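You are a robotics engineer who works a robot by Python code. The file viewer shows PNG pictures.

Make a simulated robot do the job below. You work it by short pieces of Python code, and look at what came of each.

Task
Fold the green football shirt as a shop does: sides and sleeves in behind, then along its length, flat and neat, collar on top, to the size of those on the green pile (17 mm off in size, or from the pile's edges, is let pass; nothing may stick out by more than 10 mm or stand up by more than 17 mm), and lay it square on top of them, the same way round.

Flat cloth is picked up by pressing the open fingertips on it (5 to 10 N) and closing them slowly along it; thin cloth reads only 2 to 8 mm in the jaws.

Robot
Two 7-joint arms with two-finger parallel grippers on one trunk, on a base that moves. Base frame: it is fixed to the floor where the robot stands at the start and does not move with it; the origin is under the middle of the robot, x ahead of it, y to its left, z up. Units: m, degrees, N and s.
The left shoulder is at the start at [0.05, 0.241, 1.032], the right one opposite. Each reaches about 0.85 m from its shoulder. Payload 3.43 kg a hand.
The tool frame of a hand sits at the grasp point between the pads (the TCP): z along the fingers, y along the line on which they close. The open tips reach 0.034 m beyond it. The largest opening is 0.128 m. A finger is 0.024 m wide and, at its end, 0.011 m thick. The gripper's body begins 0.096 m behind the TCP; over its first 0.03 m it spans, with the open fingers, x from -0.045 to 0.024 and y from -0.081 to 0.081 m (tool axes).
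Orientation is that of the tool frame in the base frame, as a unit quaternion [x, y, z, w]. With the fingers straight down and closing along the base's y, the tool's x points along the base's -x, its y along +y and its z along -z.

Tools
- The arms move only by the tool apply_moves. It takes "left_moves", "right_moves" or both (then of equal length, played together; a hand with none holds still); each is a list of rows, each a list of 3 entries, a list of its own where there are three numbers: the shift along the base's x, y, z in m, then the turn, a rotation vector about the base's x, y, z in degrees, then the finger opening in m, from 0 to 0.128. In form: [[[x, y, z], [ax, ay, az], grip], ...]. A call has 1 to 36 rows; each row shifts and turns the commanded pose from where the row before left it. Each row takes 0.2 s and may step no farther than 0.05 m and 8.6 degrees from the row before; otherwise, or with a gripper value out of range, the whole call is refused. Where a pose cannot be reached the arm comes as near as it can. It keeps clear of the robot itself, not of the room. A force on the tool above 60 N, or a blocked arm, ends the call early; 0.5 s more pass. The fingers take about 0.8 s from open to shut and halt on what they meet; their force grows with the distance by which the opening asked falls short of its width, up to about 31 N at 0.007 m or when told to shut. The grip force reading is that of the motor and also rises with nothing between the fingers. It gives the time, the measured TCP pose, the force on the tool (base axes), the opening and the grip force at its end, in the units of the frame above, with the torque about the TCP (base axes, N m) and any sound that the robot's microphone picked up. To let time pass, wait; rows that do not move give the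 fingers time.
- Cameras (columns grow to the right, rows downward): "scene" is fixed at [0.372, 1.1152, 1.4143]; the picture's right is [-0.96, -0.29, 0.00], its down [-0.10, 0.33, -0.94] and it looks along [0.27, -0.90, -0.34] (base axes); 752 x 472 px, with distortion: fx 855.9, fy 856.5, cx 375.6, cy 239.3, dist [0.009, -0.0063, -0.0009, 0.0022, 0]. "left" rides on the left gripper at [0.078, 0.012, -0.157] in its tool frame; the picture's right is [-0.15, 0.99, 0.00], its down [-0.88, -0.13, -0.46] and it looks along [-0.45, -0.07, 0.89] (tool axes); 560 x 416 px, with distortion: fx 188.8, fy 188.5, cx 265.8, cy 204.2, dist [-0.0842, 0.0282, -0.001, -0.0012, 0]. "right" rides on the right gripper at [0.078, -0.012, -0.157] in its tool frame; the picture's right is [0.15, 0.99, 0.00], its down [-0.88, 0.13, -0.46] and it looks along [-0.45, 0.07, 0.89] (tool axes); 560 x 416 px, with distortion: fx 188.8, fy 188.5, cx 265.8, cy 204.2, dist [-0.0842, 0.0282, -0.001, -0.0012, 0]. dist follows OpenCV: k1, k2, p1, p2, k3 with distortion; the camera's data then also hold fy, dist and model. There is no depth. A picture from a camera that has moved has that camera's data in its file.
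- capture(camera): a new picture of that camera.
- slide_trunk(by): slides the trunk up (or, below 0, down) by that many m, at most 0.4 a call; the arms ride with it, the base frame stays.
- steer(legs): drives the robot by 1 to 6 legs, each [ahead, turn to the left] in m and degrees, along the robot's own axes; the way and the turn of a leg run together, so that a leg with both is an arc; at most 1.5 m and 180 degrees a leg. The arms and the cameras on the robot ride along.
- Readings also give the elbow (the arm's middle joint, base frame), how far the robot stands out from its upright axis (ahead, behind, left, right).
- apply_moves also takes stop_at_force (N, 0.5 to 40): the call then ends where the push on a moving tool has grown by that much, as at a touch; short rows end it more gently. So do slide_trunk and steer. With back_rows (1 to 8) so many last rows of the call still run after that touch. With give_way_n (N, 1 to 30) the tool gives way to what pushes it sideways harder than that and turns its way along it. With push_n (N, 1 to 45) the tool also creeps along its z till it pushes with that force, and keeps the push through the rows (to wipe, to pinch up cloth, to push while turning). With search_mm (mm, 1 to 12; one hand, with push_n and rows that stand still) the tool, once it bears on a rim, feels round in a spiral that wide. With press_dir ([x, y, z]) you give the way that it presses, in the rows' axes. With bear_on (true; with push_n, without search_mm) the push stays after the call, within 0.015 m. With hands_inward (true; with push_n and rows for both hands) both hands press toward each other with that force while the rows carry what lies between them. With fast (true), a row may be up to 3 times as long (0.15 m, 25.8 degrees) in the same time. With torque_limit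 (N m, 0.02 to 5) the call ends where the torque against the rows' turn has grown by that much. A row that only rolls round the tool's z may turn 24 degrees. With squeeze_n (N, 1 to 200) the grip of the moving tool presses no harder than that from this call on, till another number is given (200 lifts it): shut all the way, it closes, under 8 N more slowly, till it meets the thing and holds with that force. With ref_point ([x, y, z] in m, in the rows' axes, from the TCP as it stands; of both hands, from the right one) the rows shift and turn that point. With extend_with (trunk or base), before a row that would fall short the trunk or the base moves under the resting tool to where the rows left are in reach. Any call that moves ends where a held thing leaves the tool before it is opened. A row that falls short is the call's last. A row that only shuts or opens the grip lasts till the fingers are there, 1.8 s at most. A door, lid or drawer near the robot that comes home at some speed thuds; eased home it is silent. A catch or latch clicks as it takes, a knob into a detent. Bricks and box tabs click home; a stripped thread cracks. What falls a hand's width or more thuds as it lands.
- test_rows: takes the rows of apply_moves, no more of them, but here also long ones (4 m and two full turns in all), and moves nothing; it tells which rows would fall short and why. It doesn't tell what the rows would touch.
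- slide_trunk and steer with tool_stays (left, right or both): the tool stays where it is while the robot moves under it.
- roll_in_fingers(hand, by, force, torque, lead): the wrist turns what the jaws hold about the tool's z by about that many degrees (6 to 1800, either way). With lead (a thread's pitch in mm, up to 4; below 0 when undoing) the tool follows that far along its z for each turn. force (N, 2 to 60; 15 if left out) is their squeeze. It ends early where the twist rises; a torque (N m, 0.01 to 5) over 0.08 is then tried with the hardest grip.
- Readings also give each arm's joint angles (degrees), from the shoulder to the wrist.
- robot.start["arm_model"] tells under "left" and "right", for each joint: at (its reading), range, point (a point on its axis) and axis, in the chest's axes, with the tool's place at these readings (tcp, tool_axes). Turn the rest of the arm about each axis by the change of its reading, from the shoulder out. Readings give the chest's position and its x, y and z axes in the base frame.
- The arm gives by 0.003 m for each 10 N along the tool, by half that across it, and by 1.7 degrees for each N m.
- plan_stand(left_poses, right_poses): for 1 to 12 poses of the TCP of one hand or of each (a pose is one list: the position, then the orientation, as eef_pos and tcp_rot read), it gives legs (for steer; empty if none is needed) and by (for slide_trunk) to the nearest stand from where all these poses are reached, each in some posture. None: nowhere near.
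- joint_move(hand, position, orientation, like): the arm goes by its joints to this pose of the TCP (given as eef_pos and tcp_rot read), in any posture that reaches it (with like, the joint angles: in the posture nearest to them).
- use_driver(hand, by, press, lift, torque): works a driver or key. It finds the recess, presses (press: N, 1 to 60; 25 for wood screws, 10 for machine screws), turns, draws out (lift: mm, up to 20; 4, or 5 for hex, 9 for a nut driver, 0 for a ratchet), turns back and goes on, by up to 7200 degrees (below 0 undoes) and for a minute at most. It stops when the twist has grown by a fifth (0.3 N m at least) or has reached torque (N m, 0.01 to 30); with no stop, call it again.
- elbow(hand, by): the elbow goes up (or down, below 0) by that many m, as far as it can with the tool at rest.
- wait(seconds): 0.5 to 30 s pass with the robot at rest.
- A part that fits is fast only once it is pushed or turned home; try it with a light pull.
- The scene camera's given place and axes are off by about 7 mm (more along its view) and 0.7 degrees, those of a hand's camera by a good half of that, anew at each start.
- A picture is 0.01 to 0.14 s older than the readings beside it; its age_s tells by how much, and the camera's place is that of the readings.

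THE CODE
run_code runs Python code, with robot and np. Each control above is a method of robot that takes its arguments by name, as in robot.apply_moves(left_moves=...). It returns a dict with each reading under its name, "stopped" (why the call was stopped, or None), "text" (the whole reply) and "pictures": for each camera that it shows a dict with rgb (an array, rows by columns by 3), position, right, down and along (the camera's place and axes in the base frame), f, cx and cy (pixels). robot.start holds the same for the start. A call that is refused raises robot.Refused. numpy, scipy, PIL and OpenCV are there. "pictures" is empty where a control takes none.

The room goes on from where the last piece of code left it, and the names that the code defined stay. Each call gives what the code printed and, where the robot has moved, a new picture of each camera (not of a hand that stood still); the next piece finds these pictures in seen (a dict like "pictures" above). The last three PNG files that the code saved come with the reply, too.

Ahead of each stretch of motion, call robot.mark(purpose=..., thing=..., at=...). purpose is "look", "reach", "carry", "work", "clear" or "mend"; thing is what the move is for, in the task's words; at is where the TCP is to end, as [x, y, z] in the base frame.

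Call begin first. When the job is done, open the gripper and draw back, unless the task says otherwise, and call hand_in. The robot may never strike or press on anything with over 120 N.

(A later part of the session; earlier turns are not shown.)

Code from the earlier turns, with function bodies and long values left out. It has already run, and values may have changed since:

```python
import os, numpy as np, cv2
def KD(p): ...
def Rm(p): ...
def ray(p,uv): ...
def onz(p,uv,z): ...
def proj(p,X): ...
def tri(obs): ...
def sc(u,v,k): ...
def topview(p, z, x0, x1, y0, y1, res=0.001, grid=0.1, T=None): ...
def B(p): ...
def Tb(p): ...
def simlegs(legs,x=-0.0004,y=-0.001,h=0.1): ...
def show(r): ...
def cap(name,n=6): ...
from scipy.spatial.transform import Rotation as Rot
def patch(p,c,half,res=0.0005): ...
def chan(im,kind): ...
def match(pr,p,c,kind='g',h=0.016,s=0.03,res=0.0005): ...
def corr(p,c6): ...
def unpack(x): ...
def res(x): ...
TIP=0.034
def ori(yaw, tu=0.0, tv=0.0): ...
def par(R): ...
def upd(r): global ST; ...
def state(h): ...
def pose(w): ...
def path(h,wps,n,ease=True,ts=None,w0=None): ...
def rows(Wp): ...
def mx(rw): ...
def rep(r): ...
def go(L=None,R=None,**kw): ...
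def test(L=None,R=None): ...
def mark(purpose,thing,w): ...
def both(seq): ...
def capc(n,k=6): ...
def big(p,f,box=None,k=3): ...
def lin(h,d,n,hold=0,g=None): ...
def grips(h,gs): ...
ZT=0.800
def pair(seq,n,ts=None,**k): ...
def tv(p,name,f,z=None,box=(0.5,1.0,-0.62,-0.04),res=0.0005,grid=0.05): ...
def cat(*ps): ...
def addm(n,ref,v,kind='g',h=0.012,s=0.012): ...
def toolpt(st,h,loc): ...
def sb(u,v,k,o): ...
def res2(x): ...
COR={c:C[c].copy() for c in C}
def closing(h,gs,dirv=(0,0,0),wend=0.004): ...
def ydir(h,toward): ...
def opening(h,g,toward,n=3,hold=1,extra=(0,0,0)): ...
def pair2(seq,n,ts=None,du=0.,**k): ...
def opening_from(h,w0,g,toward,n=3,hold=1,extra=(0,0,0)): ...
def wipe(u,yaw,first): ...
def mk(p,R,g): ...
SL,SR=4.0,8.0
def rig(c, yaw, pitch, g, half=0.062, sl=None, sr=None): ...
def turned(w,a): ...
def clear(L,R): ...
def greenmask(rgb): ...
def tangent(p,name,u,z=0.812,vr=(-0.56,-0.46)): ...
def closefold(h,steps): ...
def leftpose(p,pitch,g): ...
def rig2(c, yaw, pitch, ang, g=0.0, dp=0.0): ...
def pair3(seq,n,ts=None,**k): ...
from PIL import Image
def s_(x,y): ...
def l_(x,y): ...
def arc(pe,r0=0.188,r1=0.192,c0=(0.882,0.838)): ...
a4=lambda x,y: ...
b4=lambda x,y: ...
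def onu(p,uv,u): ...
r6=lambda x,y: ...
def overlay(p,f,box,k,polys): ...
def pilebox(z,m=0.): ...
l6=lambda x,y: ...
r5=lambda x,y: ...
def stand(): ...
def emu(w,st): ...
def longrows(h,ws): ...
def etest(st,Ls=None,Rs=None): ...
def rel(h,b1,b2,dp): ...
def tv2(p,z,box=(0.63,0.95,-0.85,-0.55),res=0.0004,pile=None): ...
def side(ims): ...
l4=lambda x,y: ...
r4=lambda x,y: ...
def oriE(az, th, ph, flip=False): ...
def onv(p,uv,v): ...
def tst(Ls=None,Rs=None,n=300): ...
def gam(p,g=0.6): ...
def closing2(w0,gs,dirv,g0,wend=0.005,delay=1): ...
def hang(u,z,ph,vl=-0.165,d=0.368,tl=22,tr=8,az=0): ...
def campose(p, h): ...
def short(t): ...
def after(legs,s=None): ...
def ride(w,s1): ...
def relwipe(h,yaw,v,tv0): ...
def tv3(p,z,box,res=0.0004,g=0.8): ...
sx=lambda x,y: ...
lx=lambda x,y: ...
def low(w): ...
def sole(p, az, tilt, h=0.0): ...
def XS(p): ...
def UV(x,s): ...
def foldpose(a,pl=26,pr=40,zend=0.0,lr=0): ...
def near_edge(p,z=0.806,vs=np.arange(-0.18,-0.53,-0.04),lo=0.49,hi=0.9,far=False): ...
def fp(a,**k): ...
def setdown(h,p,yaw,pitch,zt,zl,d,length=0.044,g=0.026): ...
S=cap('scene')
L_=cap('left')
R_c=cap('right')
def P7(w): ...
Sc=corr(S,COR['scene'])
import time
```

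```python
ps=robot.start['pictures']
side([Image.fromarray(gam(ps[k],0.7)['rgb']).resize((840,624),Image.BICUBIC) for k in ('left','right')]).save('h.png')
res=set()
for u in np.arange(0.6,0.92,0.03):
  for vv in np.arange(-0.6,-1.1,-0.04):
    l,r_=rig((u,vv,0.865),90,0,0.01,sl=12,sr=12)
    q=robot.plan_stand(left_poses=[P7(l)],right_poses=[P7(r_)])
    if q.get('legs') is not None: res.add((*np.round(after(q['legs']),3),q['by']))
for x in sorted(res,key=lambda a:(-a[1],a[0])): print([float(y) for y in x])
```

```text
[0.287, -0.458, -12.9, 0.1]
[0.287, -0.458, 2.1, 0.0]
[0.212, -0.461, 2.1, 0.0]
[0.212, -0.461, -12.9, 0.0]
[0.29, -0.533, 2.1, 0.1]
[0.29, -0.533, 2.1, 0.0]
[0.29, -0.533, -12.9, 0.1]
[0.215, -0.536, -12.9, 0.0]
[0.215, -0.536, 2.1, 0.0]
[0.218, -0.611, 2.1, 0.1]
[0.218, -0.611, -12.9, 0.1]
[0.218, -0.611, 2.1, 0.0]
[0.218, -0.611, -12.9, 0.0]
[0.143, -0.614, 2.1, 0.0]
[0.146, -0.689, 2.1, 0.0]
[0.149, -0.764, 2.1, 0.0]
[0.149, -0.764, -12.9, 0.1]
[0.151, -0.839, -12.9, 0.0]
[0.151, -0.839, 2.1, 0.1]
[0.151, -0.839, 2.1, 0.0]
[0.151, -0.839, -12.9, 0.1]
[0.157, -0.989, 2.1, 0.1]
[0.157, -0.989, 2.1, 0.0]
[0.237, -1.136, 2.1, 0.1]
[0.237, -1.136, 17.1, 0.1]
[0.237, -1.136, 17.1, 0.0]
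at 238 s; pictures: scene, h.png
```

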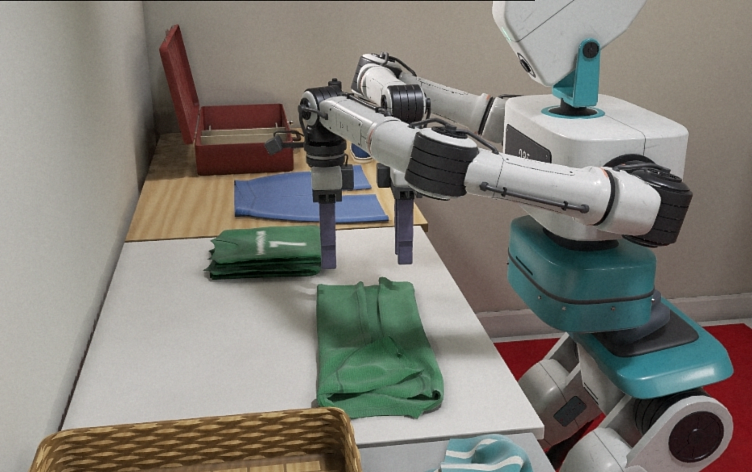

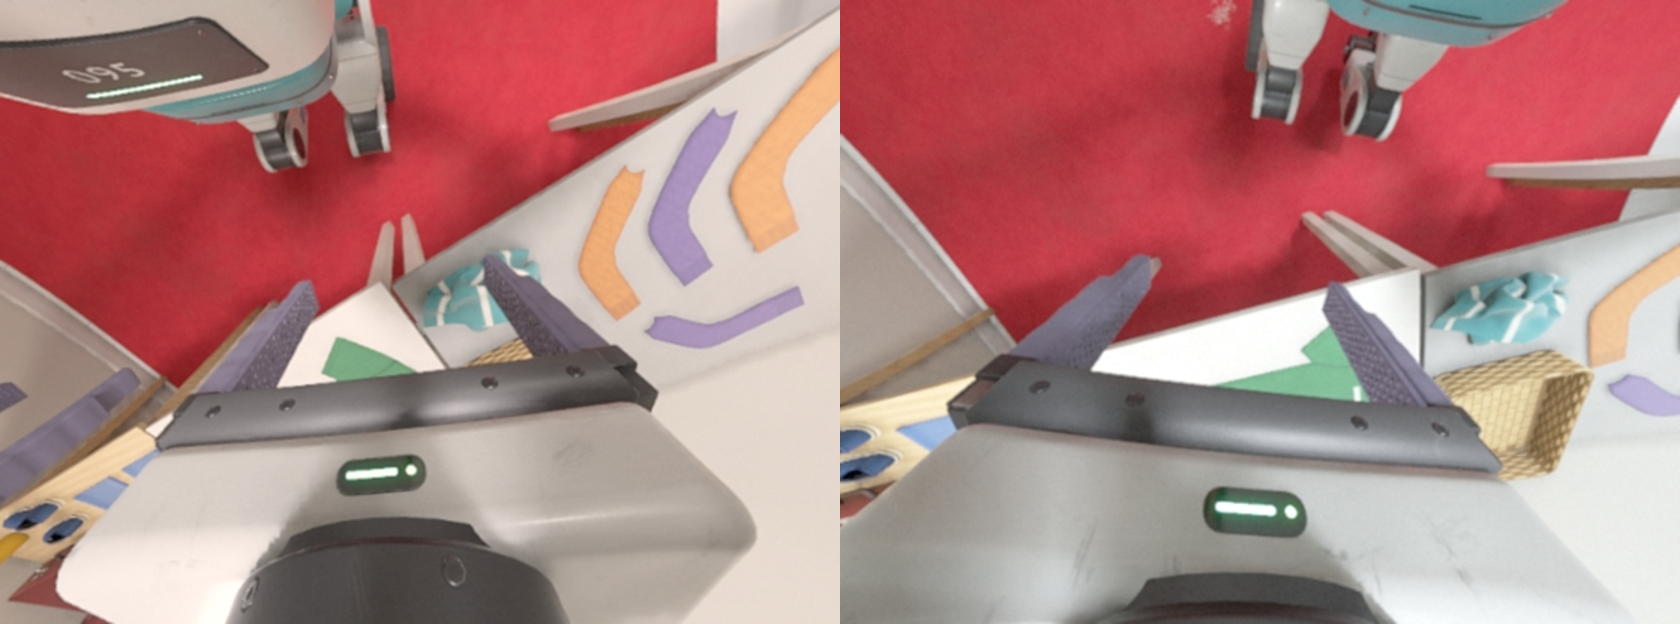

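```python
pl,pr=corr(ps['left'],COR['left']),corr(ps['right'],COR['right'])
for nm,p,px in [('white LF',pr,((1310-840)/1.5,215/1.5)),('grey RF',pr,((1333-840)/1.5,213/1.5)),('white LF(l)',pl,(390/1.5,224/1.5)),('grey RF (l)',pl,(407/1.5,216/1.5)),('RF',pr,((1156-840)/1.5,262/1.5)),('RF(l)',pl,(272/1.5,305/1.5))]:
    print(nm,np.round(Tb(onz(p,px,0.0)[0]),3))
for nm,a,b in [('left knee front',(370/1.5,152/1.5),((1374-840)/1.5,137/1.5)),('right knee front',(287/1.5,170/1.5),((1276-840)/1.5,120/1.5)),('left wheel outer',(394/1.5,85/1.5),((1440-840)/1.5,75/1.5))]:
    print(nm,tri([(pl,a),(pr,b)]))
big(gam(ps['right'],0.7),'a.png',box=(130,0,420,220),k=4)
big(gam(ps['left'],0.7),'b.png',box=(90,0,380,260),k=4)
```

```text
white LF [ 0.488 -0.087  0.   ]
grey RF [0.507 0.011 0.   ]
white LF(l) [ 0.491 -0.087  0.   ]
grey RF (l) [ 0.504 -0.005  0.   ]
RF [ 0.488 -0.815  0.   ]
RF(l) [ 0.489 -0.828  0.   ]
left knee front (array([0.2026, 0.1313, 0.4412]), [array([0.2, 0.5]), array([ 0.1, -0.6])])
right knee front (array([ 0.2051, -0.12  ,  0.401 ]), [array([-0.3, -0.6]), array([0. , 0.7])])
left wheel outer (array([0.0708, 0.2169, 0.4932]), [array([0. , 0.1]), array([ 0. , -0.2])])
at 238 s; pictures: a.png, b.png
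```

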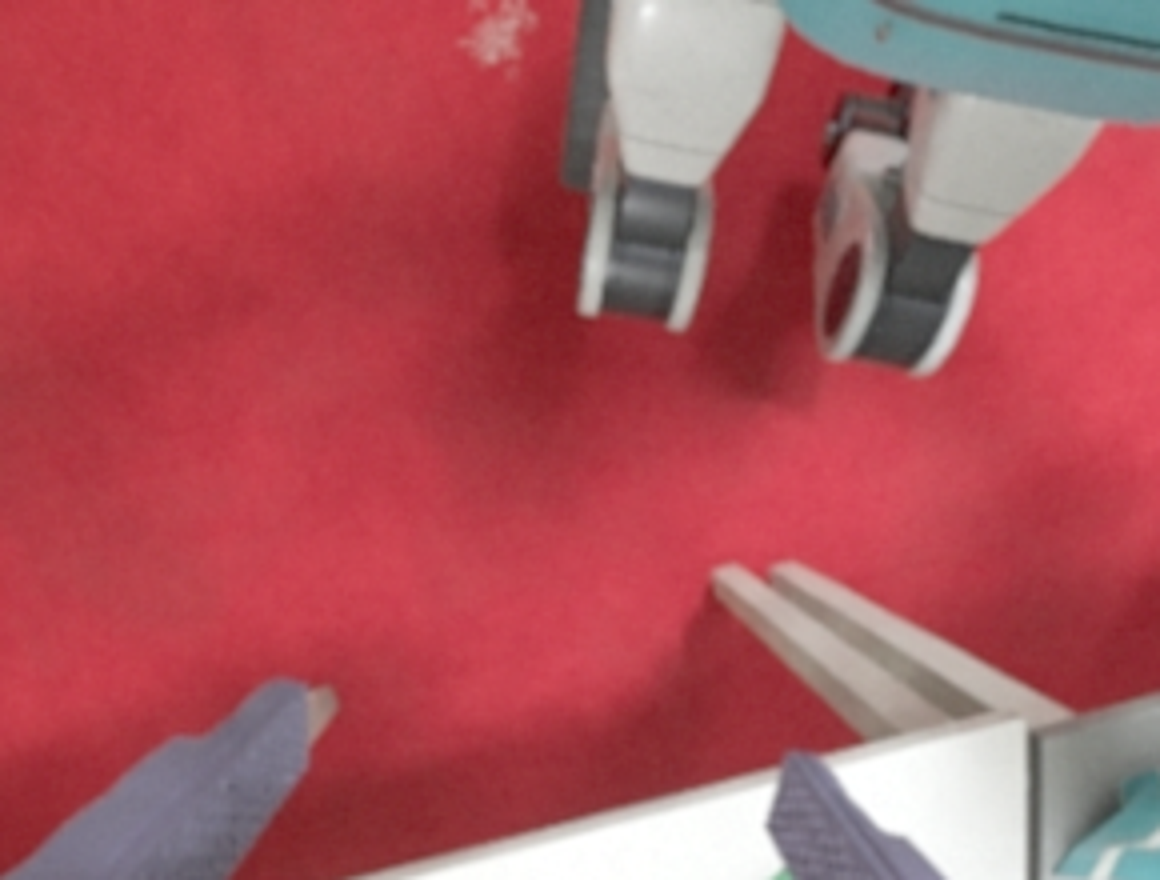

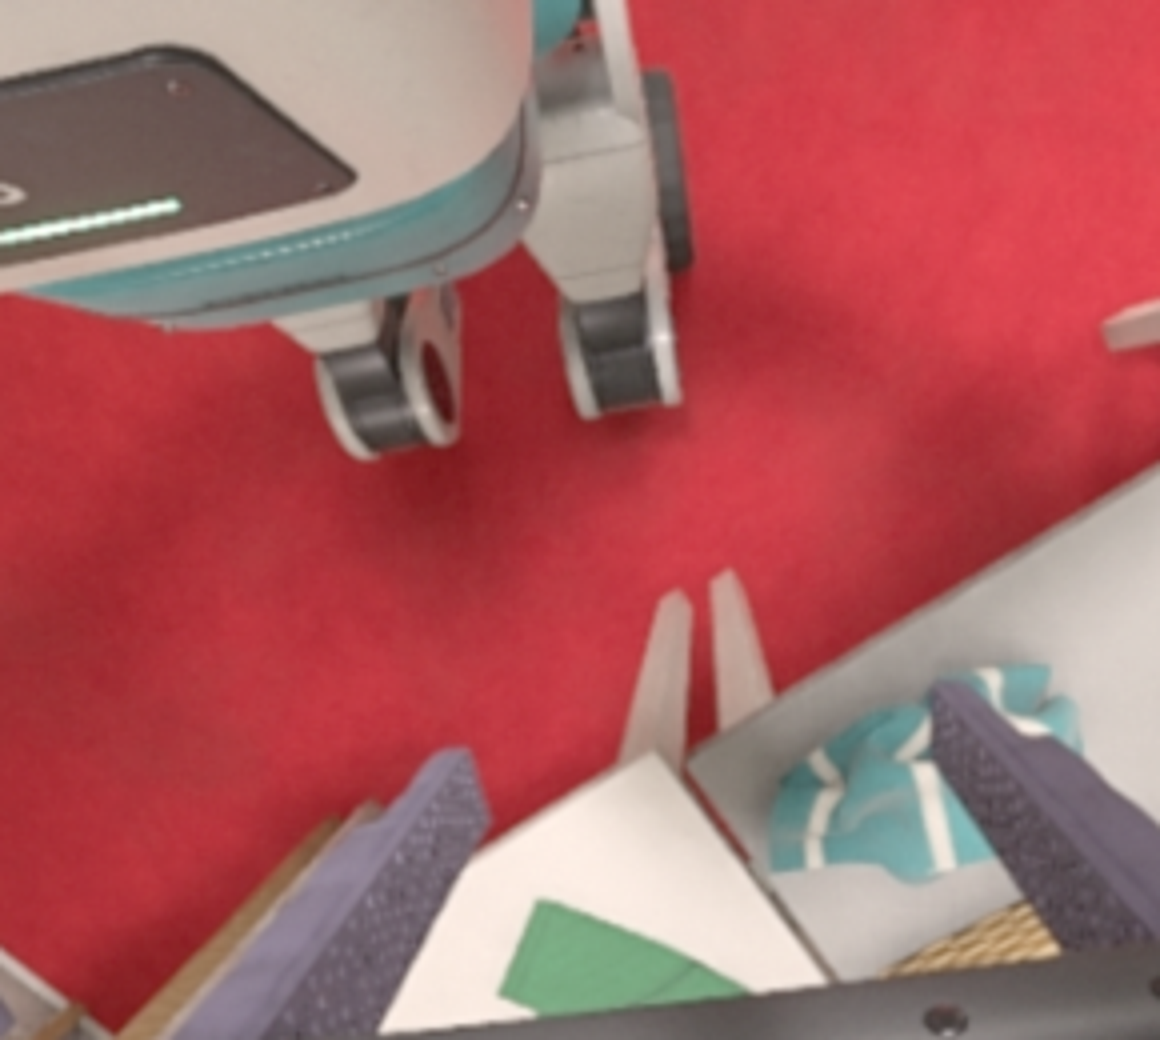

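```python
Lc,Rc=corr(L_,COR['left']),corr(R_c,COR['right'])
box=(0.50,0.74,-0.58,-0.42)
a=tv3(Lc,0.804,box,res=0.0003); b=tv3(Rc,0.804,box,res=0.0003)
side([a,b]).save('t.png')
box=(0.50,0.78,-0.58,-0.06)
side([tv3(Lc,0.806,box,res=0.0007),tv3(Rc,0.806,box,res=0.0007)]).save('u.png')
```

```text
at 238 s; pictures: t.png, u.png
```

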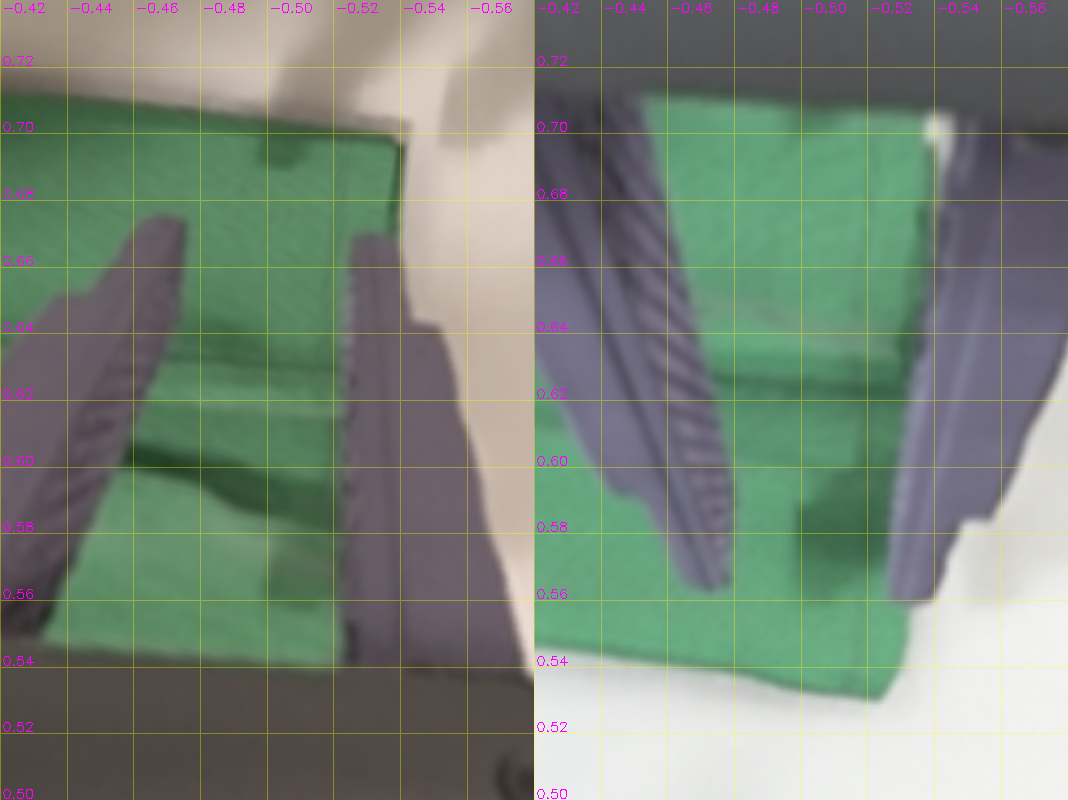

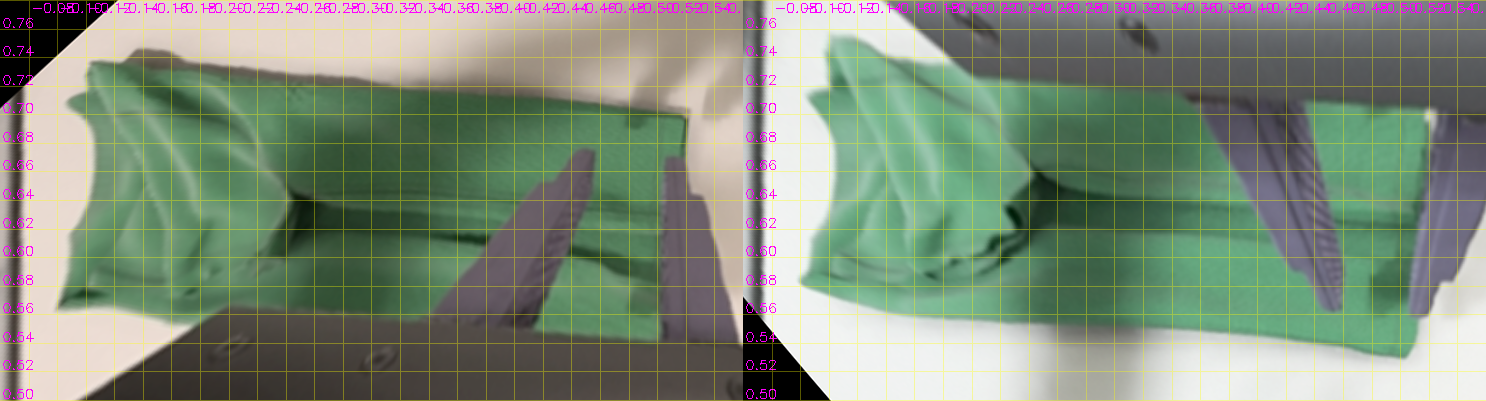

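```python
G=0.036
wl=np.array([0.678,-0.5245,0.8095,-4.5,0,3,G]); wr=np.array([0.556,-0.5160,0.8095,175.5,0,3,G])
l1=wl.copy(); l1[2]=0.83; r1=wr.copy(); r1[2]=0.83
PL=path('left',[l1,wl],8); PR=path('right',[r1,wr],8)
print(clear(PL,PR),mx(rows(PL)),mx(rows(PR)))
t=robot.test_rows(left_moves=rows(PL),right_moves=rows(PR))['text']; print(t[:200])
if clear(PL,PR)>0.015:
    mark('reach','hem of the green football shirt',wl)
    r=go(PL,PR)
    L_=cap('left'); R_c=cap('right')
    side([Image.fromarray(gam(p,0.8)['rgb'][100:300,180:380]).resize((800,800),Image.BICUBIC) for p in (L_,R_c)]).save('h.png')
```

```text
0.028315158912059213 (np.float64(0.0112), np.float64(1.11)) (np.float64(0.0103), np.float64(1.12))
every row is in reach
stopped None t 239.5 base [0.3891, -0.3263, 27.4] chest z 1.0329
  left [ 0.6786 -0.5245  0.8095] [-4.3  0.3  2.9] F [-1.   0.5  0.7] w 0.0367 gf 0.0 q [99.4, -6.0, -94.3, 66.8, 99.4, -91.5, -113.8] elb [ 0.56 -0.26  1.08]
  right [ 0.5561 -0.5157  0.8089] [175.6   0.1   3.1] F [ 1.2 -0.8  1.4] w 0.0348 gf 0.0 q [101.5, 29.9, -92.7, 120.7, -80.0, 84.6, -83.2] elb [ 0.55 -0.83  1.09]
  >> ["left joints allow a turn about the tool's z of: [50.0, -170.0]", "right joints allow a turn about the tool's z of: [300.0, -90.0]"]
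at 239 s; pictures: scene, right, left, h.png
```

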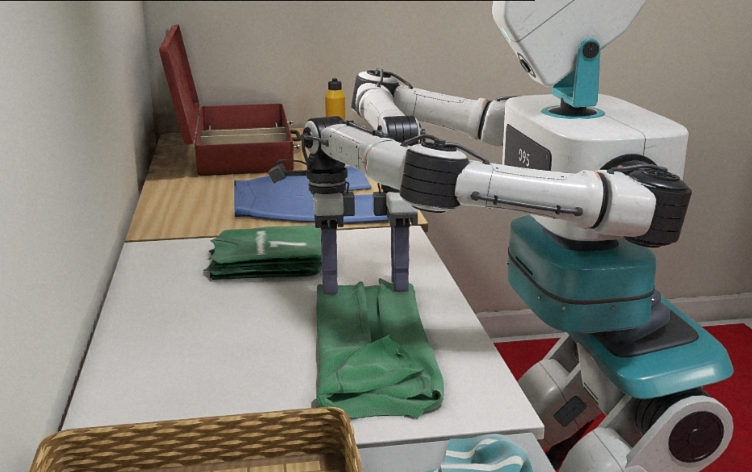

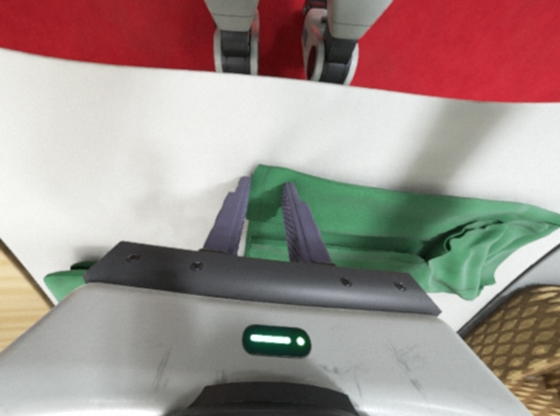

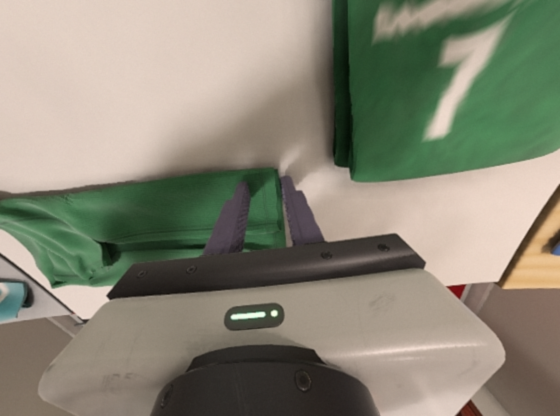

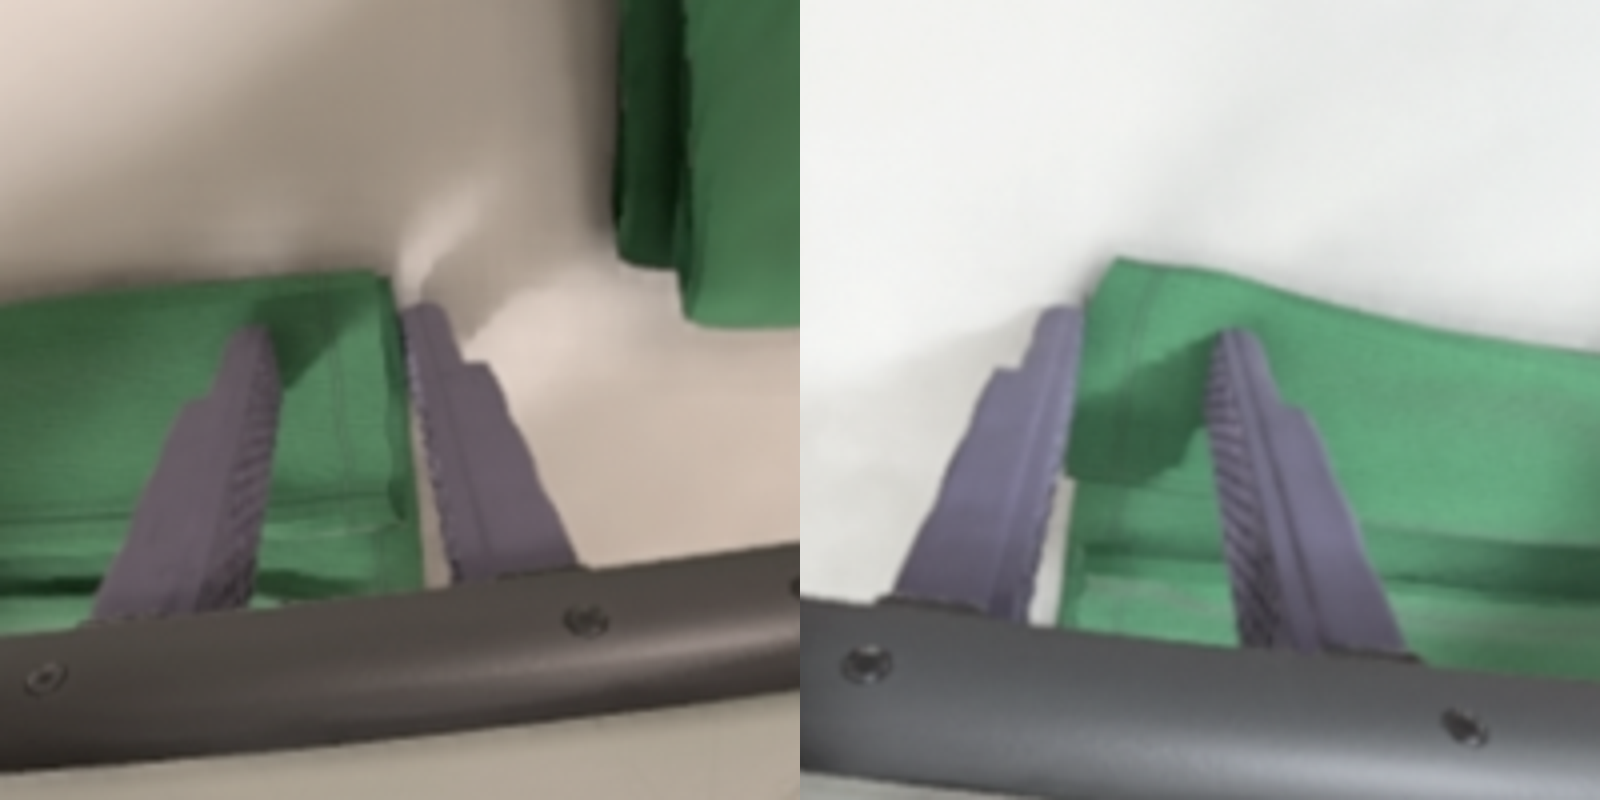

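```python
dv=np.array([np.sin(np.radians(4.5)),np.cos(np.radians(4.5)),0])
gs=[G,G,G,G,.031,.026,.021,.017,.013,0,0,0,0]
PL=closing2(state('left'),gs,dv,G,wend=0.008); PR=closing2(state('right'),gs,dv,G,wend=0.008)
mark('reach','hem of the green football shirt',PL[-1])
r=go(PL,PR,push_n=7,press_dir=[0,0,-1])
L_=cap('left'); R_c=cap('right')
side([Image.fromarray(gam(p,0.8)['rgb'][100:300,180:380]).resize((800,800),Image.BICUBIC) for p in (L_,R_c)]).save('h.png')
S=cap('scene'); big(S,'s.png',box=(290,240,470,440),k=5)
```

```text
stopped None t 242.9 base [0.3891, -0.3262, 27.4] chest z 1.0329
  left [ 0.6793 -0.5115  0.8029] [-4.2  0.3  2.8] F [-2.2 -1.9  6.7] w 0.0042 gf 30.8 q [98.5, -3.4, -94.4, 69.6, 98.5, -91.0, -113.7] elb [ 0.56 -0.25  1.08]
  right [ 0.5573 -0.5024  0.804 ] [175.5   0.4   3. ] F [ 0.9 -2.   6.9] w 0.0073 gf 11.6 q [100.8, 27.2, -92.9, 119.2, -81.1, 84.2, -81.9] elb [ 0.55 -0.82  1.08]
  >> ["left joints allow a turn about the tool's z of: [50.0, -290.0]", "right joints allow a turn about the tool's z of: [170.0, -90.0]"]
at 243 s; pictures: scene, right, left, h.png, s.png
```

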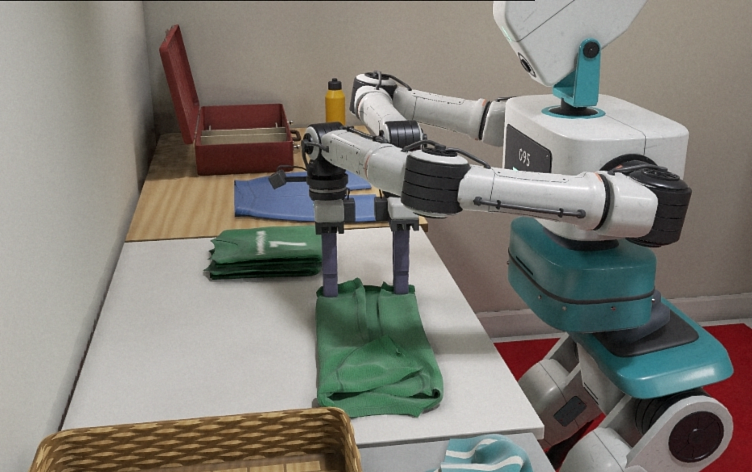

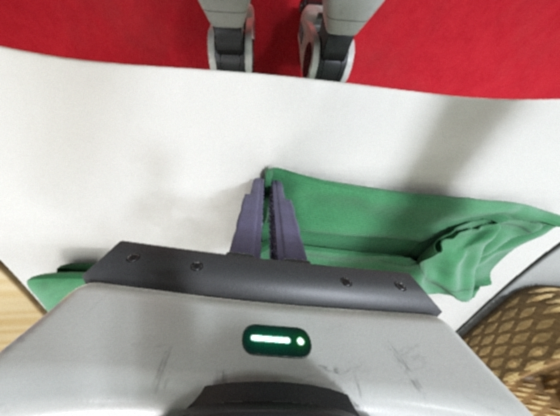

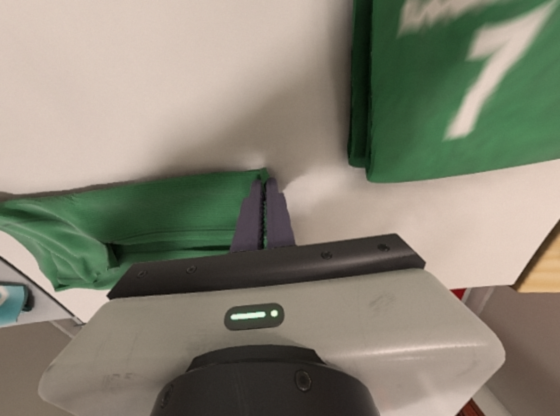

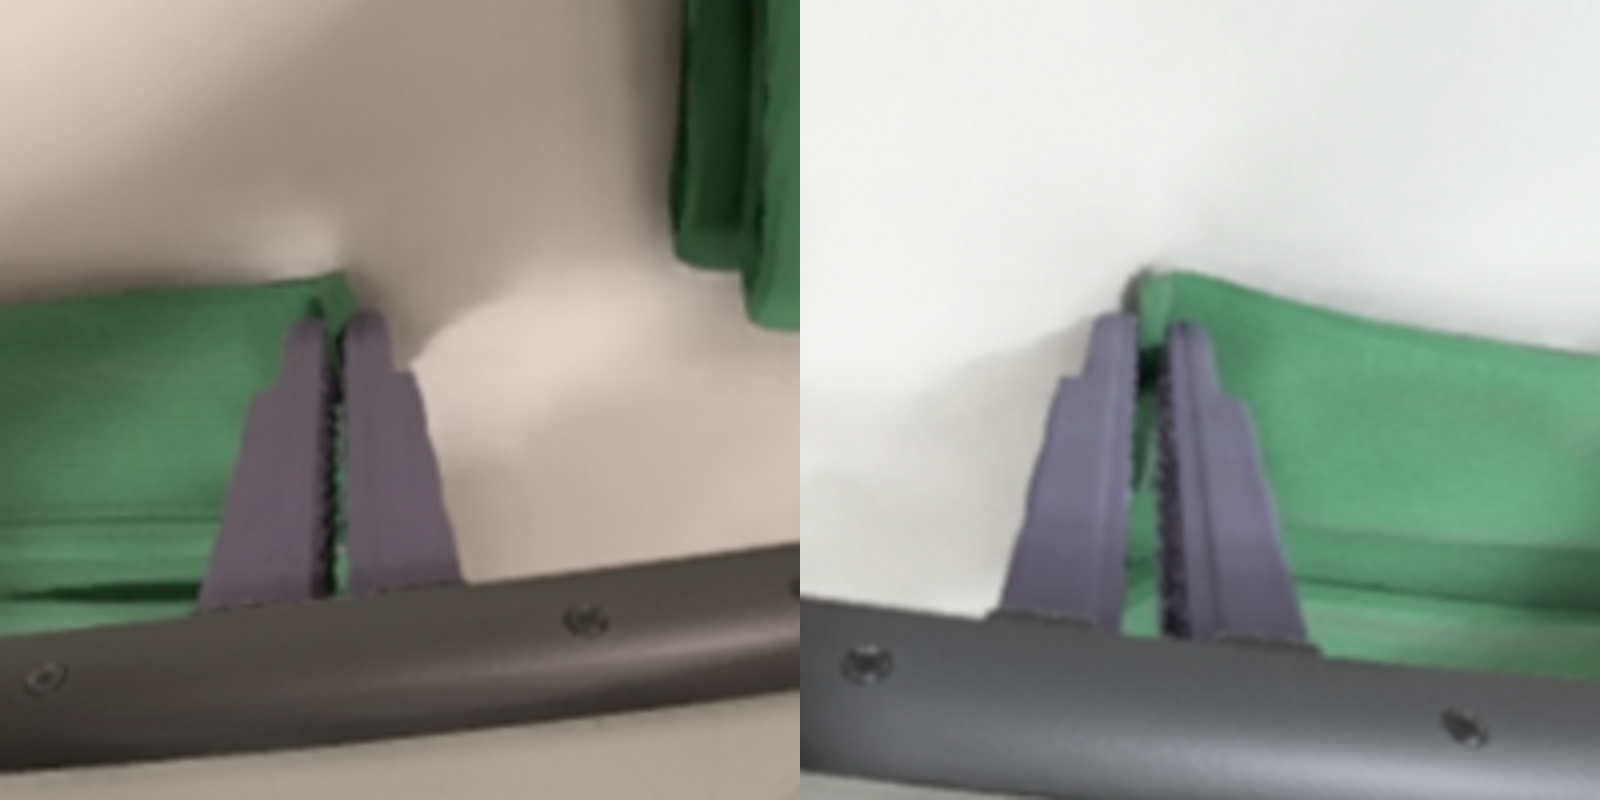

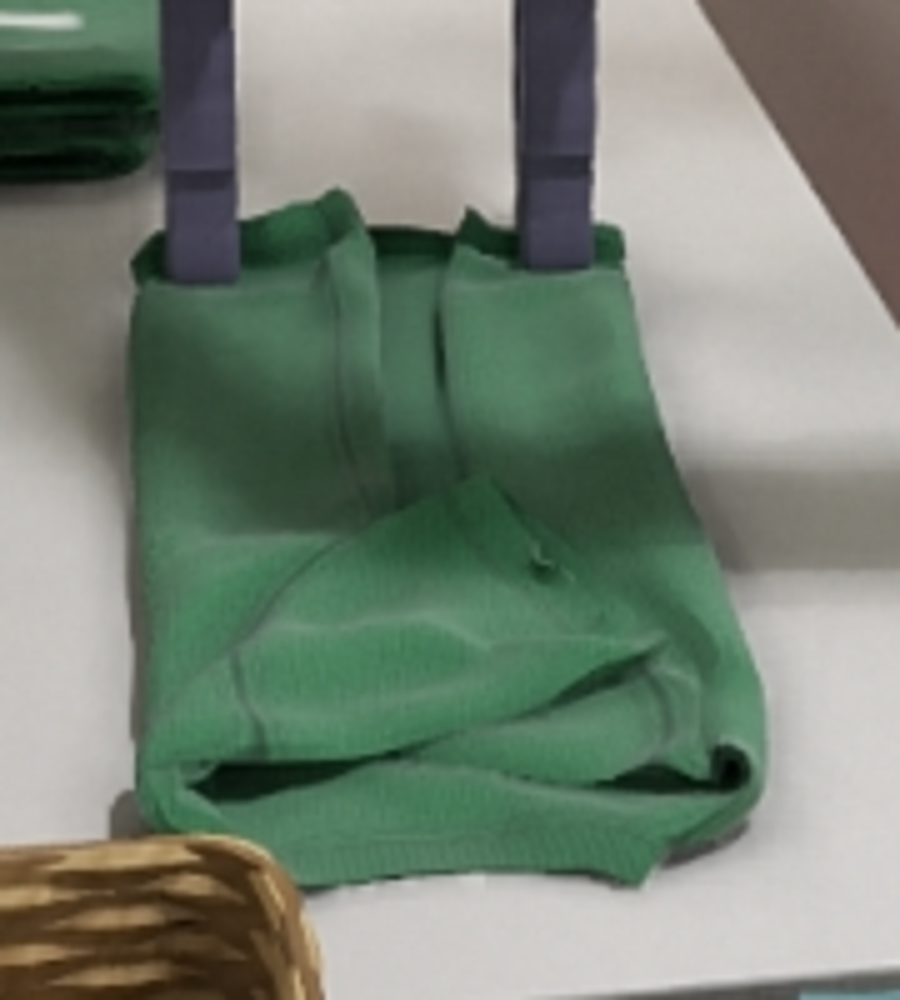

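```python
ax=np.array([0.077,0.997,0]); l0=state('left'); r0=state('right')
def hw(w0,s,z,tv,du=0,g=0):
    w=w0.copy(); w[:3]+=ax*s+np.array([0.997,-0.077,0])*du; w[2]=z; w[4]=0; w[5]=tv; w[6]=g; return w
W=[(-0.006,0.83,4),(-0.036,0.90,6),(-0.078,0.965,6)]
PL=path('left',[hw(l0,*w) for w in W],16); PR=path('right',[hw(r0,*w) for w in W],16)
PL=np.vstack([PL,PL[-1:],PL[-1:]]); PR=np.vstack([PR,PR[-1:],PR[-1:]])
t=robot.test_rows(left_moves=rows(PL),right_moves=rows(PR))['text']; print(t[:200],clear(PL,PR))
if t.startswith('every'):
    mark('work','green football shirt: fold along its length',PL[-1])
    r=go(PL,PR)
    L_=cap('left'); R_c=cap('right'); S=cap('scene')
    side([Image.fromarray(gam(p,0.8)['rgb']).resize((840,624),Image.BICUBIC) for p in (L_,R_c)]).save('h.png')
    big(S,'s.png',box=(270,150,490,420),k=4)
```

```text
left hand would fall short: row 10, 11, 12, 13, 14, 15 (row 10: the arm would meet the robot's body; short by 0.004 m and 0.0 degrees; no clear posture reaches the last pose from here; it does with th 0.028085086678819496
at 243 s; pictures: scene
```

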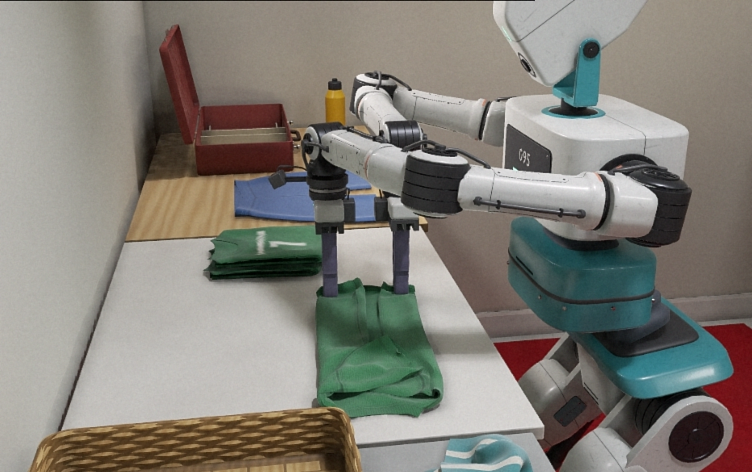

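```python
c0=(l0[:3]+r0[:3])/2; half=np.linalg.norm((l0-r0)[:2])/2; yw=np.degrees(np.arctan2((l0-r0)[1],(l0-r0)[0])); print(c0,half,yw)
def hp(s,z,pitch,sl,sr,du=0,g=0):
    c=c0+ax*s+np.array([0.997,-0.077,0])*du; c[2]=z
    a,b=rig(c,yw,pitch,g,half=half,sl=sl,sr=sr)
    b=mk(b[:3],ori(*b[3:6])*Rot.from_euler('z',180,degrees=True),g)
    if b[3]<0: b[3]+=360
    return a,b
print(hp(0,0.8035,3,0,0),l0,r0)
def seq(W,n):
    A=[hp(*w) for w in W]
    return path('left',[a[0] for a in A],n),path('right',[a[1] for a in A],n)
for sl,sr,p1 in [(4,8,0),(4,8,-8),(6,10,-5),(2,6,-8),(8,8,0)]:
    W=[(-0.006,0.83,3,sl*.2,sr*.2),(-0.036,0.90,p1*.5,sl*.7,sr*.7),(-0.078,0.965,p1,sl,sr),(0.03,0.972,-12,sl,sr),(0.13,0.93,-22,sl*.7,sr*.7),(0.19,0.86,-30,2,4),(0.205,0.83,-30,0,0)]
    PL,PR=seq(W,34)
    print(sl,sr,p1,short(robot.test_rows(left_moves=rows(PL),right_moves=rows(PR))['text']),round(clear(PL,PR),3))
```

```text
[ 0.6183 -0.5069  0.8035] 0.061143139865780335 -4.285880613958366
(array([ 0.6793, -0.5115,  0.8035, -4.2859,  0.2242,  2.9916,  0.    ]), array([  0.5573,  -0.5024,   0.8035, 175.7141,   0.2242,   2.9916,   0.    ])) [ 0.6793 -0.5115  0.8029 -4.2085  0.2571  2.776   0.    ] [  0.5573  -0.5024   0.804  175.4533   0.4353   2.9687   0.    ]
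4 8 0 left hand would fall short: row 10, 11, 12 (row 10: the arm would meet the robot's body; short by 0.022 m and 0.0 degree | right hand would fall short: row 24, 25, 26, 27, 28, 29, 30, 32, 33 (row 24: the arm would meet the robot's body; short  0.028
4 8 -8 left hand would fall short: row 12 (row 12: the arm would meet the robot's body; short by 0.003 m and 0.0 degrees | right hand would fall short: row 24, 25, 26, 27, 28, 29, 30, 32, 33 (row 24: the arm would meet the robot's body; short  0.028
6 10 -5 left hand would fall short: row 10, 11, 12 (row 10: the arm would meet the robot's body; short by 0.007 m and 0.0 degree | right hand would fall short: row 24, 25, 26, 27, 28, 29, 30, 32, 33 (row 24: the arm would meet the robot's body; short  0.028
2 6 -8 right hand would fall short: row 24, 25, 26, 27, 28, 29, 30, 32, 33, 34 (row 24: the arm would meet the robot's body; sh 0.028
8 8 0 left hand would fall short: row 9, 10, 11, 12 (row 9: the arm would meet the robot's body; short by 0.014 m and 0.0 degr | right hand would fall short: row 24, 25, 26, 27, 28, 29, 30, 32, 33 (row 24: the arm would meet the robot's body; short  0.028
at 243 s; pictures: scene
```

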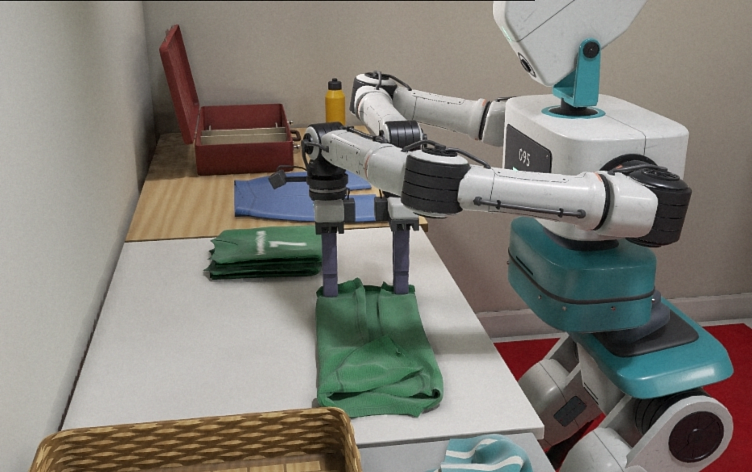

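```python
PL=lin('left',[0.10,0,0.0],4); PR=lin('right',[0.10,0,0.0],4)
print(robot.test_rows(left_moves=rows(PL),right_moves=rows(PR))['text'])
W=[(-0.006,0.83,3,.4,1.2),(-0.036,0.90,-4,1.4,4),(-0.078,0.965,-8,2,6),(0.03,0.972,-12,2,6),(0.13,0.93,-22,1.4,4),(0.19,0.86,-30,2,4),(0.205,0.83,-30,0,0)]
PL,PR=seq(W,34)
print(robot.test_rows(left_moves=rows(PL),right_moves=rows(PR))['text'])
print(robot.test_rows(right_moves=rows(PR))['text'])
print(robot.start['arm_model']['left'])
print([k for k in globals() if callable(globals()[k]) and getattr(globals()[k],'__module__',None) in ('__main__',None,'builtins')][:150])
```

```text
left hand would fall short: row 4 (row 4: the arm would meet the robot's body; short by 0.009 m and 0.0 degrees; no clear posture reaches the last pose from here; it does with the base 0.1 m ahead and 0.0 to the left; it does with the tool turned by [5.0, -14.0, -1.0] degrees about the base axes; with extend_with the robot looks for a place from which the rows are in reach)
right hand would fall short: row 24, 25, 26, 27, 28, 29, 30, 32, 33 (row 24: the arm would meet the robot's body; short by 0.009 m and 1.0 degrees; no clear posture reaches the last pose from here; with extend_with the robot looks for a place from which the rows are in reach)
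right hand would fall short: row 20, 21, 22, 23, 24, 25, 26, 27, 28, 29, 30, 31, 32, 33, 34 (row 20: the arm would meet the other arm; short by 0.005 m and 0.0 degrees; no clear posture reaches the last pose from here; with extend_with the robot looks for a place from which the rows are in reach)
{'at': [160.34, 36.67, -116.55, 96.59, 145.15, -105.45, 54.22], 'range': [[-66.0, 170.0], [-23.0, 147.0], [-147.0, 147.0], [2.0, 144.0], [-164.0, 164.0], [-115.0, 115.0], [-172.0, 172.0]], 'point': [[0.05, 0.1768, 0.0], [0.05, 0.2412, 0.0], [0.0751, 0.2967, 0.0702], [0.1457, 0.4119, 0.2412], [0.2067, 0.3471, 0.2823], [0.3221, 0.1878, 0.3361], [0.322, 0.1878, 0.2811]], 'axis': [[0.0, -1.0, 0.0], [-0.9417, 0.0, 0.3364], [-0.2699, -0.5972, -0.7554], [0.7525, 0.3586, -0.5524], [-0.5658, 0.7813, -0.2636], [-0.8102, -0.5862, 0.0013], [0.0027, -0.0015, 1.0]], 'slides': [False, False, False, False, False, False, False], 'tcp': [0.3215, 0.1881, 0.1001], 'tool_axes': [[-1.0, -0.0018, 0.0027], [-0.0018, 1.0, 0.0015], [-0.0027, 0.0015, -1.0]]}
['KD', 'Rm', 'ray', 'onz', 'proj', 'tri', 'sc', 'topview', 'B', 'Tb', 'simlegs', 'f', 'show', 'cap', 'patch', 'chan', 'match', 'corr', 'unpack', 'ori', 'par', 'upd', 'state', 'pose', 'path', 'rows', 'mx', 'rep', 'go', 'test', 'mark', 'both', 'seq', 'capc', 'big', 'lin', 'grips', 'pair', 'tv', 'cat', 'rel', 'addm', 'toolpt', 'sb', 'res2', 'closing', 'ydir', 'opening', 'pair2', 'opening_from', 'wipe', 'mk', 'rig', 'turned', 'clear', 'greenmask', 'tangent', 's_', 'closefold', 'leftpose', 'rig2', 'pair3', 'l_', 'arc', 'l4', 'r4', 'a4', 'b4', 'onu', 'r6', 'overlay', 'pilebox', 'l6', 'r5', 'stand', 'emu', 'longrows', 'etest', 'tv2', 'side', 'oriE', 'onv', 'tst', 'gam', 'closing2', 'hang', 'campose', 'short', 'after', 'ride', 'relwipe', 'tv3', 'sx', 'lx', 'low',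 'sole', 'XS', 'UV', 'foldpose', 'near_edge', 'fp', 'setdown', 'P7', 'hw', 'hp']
at 243 s; pictures: scene
```

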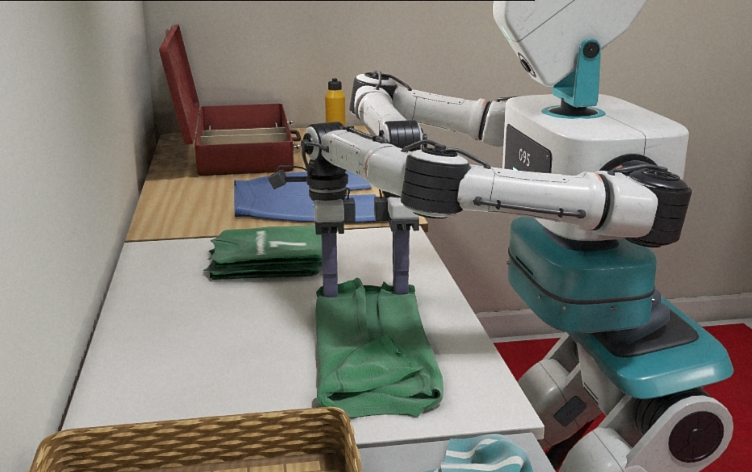

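```python
for s1,p1,pe,sl,sr in [(-0.13,-18,-30,2,4),(-0.13,-18,-22,2,4),(-0.15,-22,-28,2,4),(-0.15,-25,-25,0,0),(-0.17,-28,-30,0,0),(-0.11,-14,-20,0,0)]:
    se=s1+0.283
    W=[(-0.008,0.83,0,0,0),(s1*.48,0.90,p1*.5,sl*.7,sr*.7),(s1,0.965,p1,sl,sr),(se-0.175,0.972,(p1+pe)/2,sl,sr),(se-0.075,0.93,pe,sl*.7,sr*.7),(se-0.015,0.86,pe,0,0),(se,0.83,pe,0,0),(se+0.04,0.826,-8,0,0)]
    PL,PR=seq(W,36)
    print(s1,p1,pe,short(robot.test_rows(left_moves=rows(PL),right_moves=rows(PR))['text']),round(clear(PL,PR),3),np.round(PL[:,1].min(),3))
```

```text
-0.13 -18 -30 right hand would fall short: row 25, 26, 27, 28, 29, 30, 31, 32 (row 25: the arm would meet the robot's body; short by 0 0.028 -0.641
-0.13 -18 -22 right hand would fall short: row 28, 29, 30, 31, 32 (row 28: the arm would meet the robot's body; short by 0.008 m and 0 0.028 -0.64
-0.15 -22 -28 right hand would fall short: row 28, 29, 30, 31, 32 (row 28: the arm would meet the robot's body; short by 0.018 m and 1 0.028 -0.661
-0.15 -25 -25 right hand would fall short: row 29, 30, 31, 32 (row 29: the arm would meet the robot's body; short by 0.018 m and 0.0 d 0.028 -0.661
-0.17 -28 -30 right hand would fall short: row 28, 29, 30, 31, 32 (row 28: the arm would meet the robot's body; short by 0.01 m and 0. 0.028 -0.68
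-0.11 -14 -20 right hand would fall short: row 27, 28, 29, 30, 31, 32 (row 27: the arm would meet the robot's body; short by 0.009 m a 0.028 -0.621
at 243 s; pictures: scene
```

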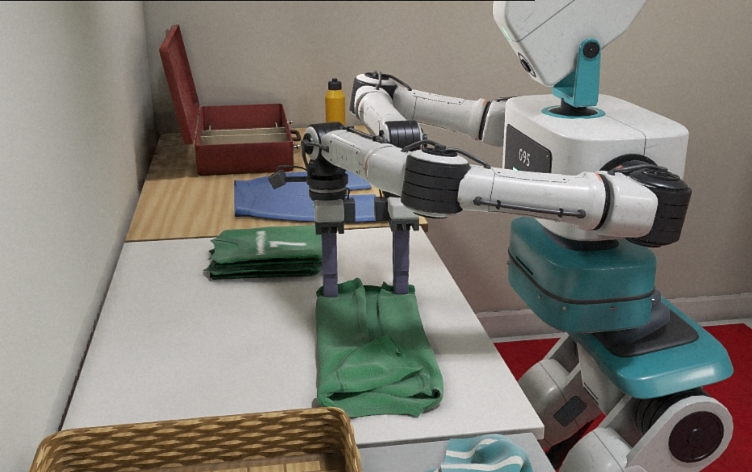

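```python
for s1,p1,pe,du in [(-0.15,-22,-15,0),(-0.15,-22,-20,0),(-0.15,-22,-22,0.02),(-0.13,-18,-15,0.0),(-0.13,-20,-20,0.025),(-0.12,-20,-22,0.04),(-0.11,-18,-22,0.05)]:
    se=s1+0.283
    W=[(-0.008,0.83,0,0,0,0),(s1*.48,0.90,p1*.5,0,0,du*.5),(s1,0.965,p1,0,0,du),(se-0.175,0.972,(p1+pe)/2,0,0,du),(se-0.075,0.93,pe,0,0,du),(se-0.015,0.86,pe,0,0,du),(se,0.83,pe,0,0,du),(se+0.04,0.826,-8,0,0,du)]
    PL,PR=seq(W,36)
    print(s1,p1,pe,du,robot.test_rows(left_moves=rows(PL),right_moves=rows(PR))['text'][:330],round(clear(PL,PR),3),np.round(PL[:,1].min(),3))
```

```text
-0.15 -22 -15 0 every row is in reach 0.028 -0.661
-0.15 -22 -20 0 right hand would fall short: row 31, 33 (row 31: the arm would meet the robot's body; short by 0.007 m and 0.0 degrees; the last pose is in reach with the trunk moved by 0.1 m; with extend_with the robot looks for a place from which the rows are in reach) 0.028 -0.661
-0.15 -22 -22 0.02 left hand would fall short: row 14 (row 14: the arm would meet the robot's body; short by 0.007 m and 1.0 degrees; another posture of the arm reaches the last pose; with extend_with the robot looks for a place from which the rows are in reach)
right hand would fall short: row 30, 32, 33 (row 30: the arm would meet the robot's bo 0.028 -0.662
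-0.13 -18 -15 0.0 right hand would fall short: row 32, 33 (row 32: the arm would meet the robot's body; short by 0.008 m and 0.0 degrees; no clear posture reaches the last pose from here; it does with the tool turned by [27.0, -12.0, 3.0] degrees about the base axes; with extend_with the robot looks for a place from which the rows are in reach) 0.028 -0.64
-0.13 -20 -20 0.025 right hand would fall short: row 29, 30, 31, 32 (row 29: the arm would meet the robot's body; short by 0.01 m and 0.0 degrees; no clear posture reaches the last pose from here; it does with the tool turned by [27.0, -12.0, 3.0] degrees about the base axes; with extend_with the robot looks for a place from which the rows are in r 0.028 -0.643
-0.12 -20 -22 0.04 right hand would fall short: row 27, 28, 29, 30, 31, 32 (row 27: the arm would meet the robot's body; short by 0.019 m and 0.0 degrees; no clear posture reaches the last pose from here; with extend_with the robot looks for a place from which the rows are in reach) 0.028 -0.633
-0.11 -18 -22 0.05 left hand would fall short: row 12, 13 (row 12: the arm would meet the robot's body; short by 0.008 m and 1.0 degrees; another posture of the arm reaches the last pose; with extend_with the robot looks for a place from which the rows are in reach)
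right hand would fall short: row 26, 27, 28, 29, 30, 31, 32 (row 26: the arm would 0.028 -0.625
at 243 s; pictures: scene
```

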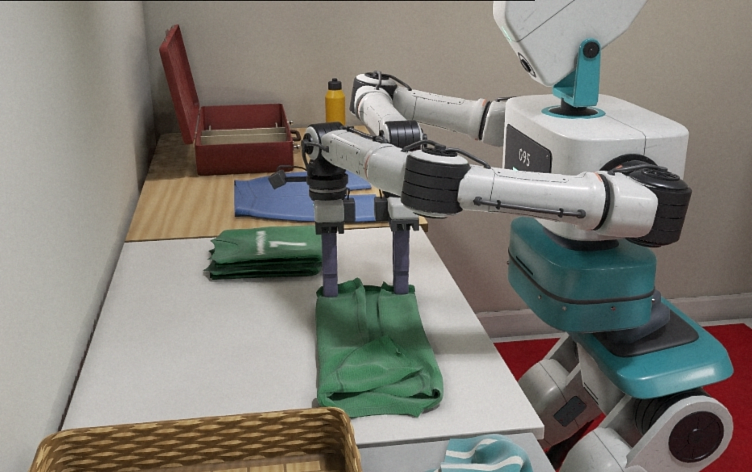

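```python
W=[(-0.008,0.83,0,0,0,0),(-0.072,0.908,-11,0,0,-0.002),(-0.155,0.985,-24,0,0,-0.006)]
PL,PR=seq(W,19)
PL=np.vstack([PL,PL[-1:],PL[-1:]]); PR=np.vstack([PR,PR[-1:],PR[-1:]])
t=robot.test_rows(left_moves=rows(PL),right_moves=rows(PR))['text']; print(t[:200],clear(PL,PR),mx(rows(PL)))
if t.startswith('every'):
    mark('work','green football shirt: fold along its length',PL[-1])
    r=go(PL,PR)
    L_=cap('left'); R_c=cap('right'); S=cap('scene')
    side([Image.fromarray(gam(p,0.8)['rgb']).resize((840,624),Image.BICUBIC) for p in (L_,R_c)]).save('h.png')
    big(S,'s.png',box=(250,120,470,390),k=4)
```

```text
every row is in reach 0.02819009737337901 (np.float64(0.0145), np.float64(1.7))
stopped None t 247.1 base [0.3891, -0.3262, 27.4] chest z 1.0328
  left [ 0.6616 -0.6651  0.9817] [ -4.5  -1.8 -23.4] F [-1.4 -0.1  1.2] w 0.0039 gf 30.5 q [108.5, -14.5, -75.7, 49.7, 109.0, -87.7, -117.0] elb [ 0.54 -0.31  1.13]
  right [ 0.5391 -0.6559  0.9828] [175.7  -2.1 -23.8] F [-0.6  0.6 -1. ] w 0.007 gf 9.9 q [144.2, 28.5, -112.0, 112.0, -49.1, 105.4, -103.6] elb [ 0.45 -0.83  1.26]
  >> ["left joints allow a turn about the tool's z of: [50.0, -170.0]", "right joints allow a turn about the tool's z of: [300.0, -70.0]"]
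at 247 s; pictures: scene, right, left, h.png, s.png
```

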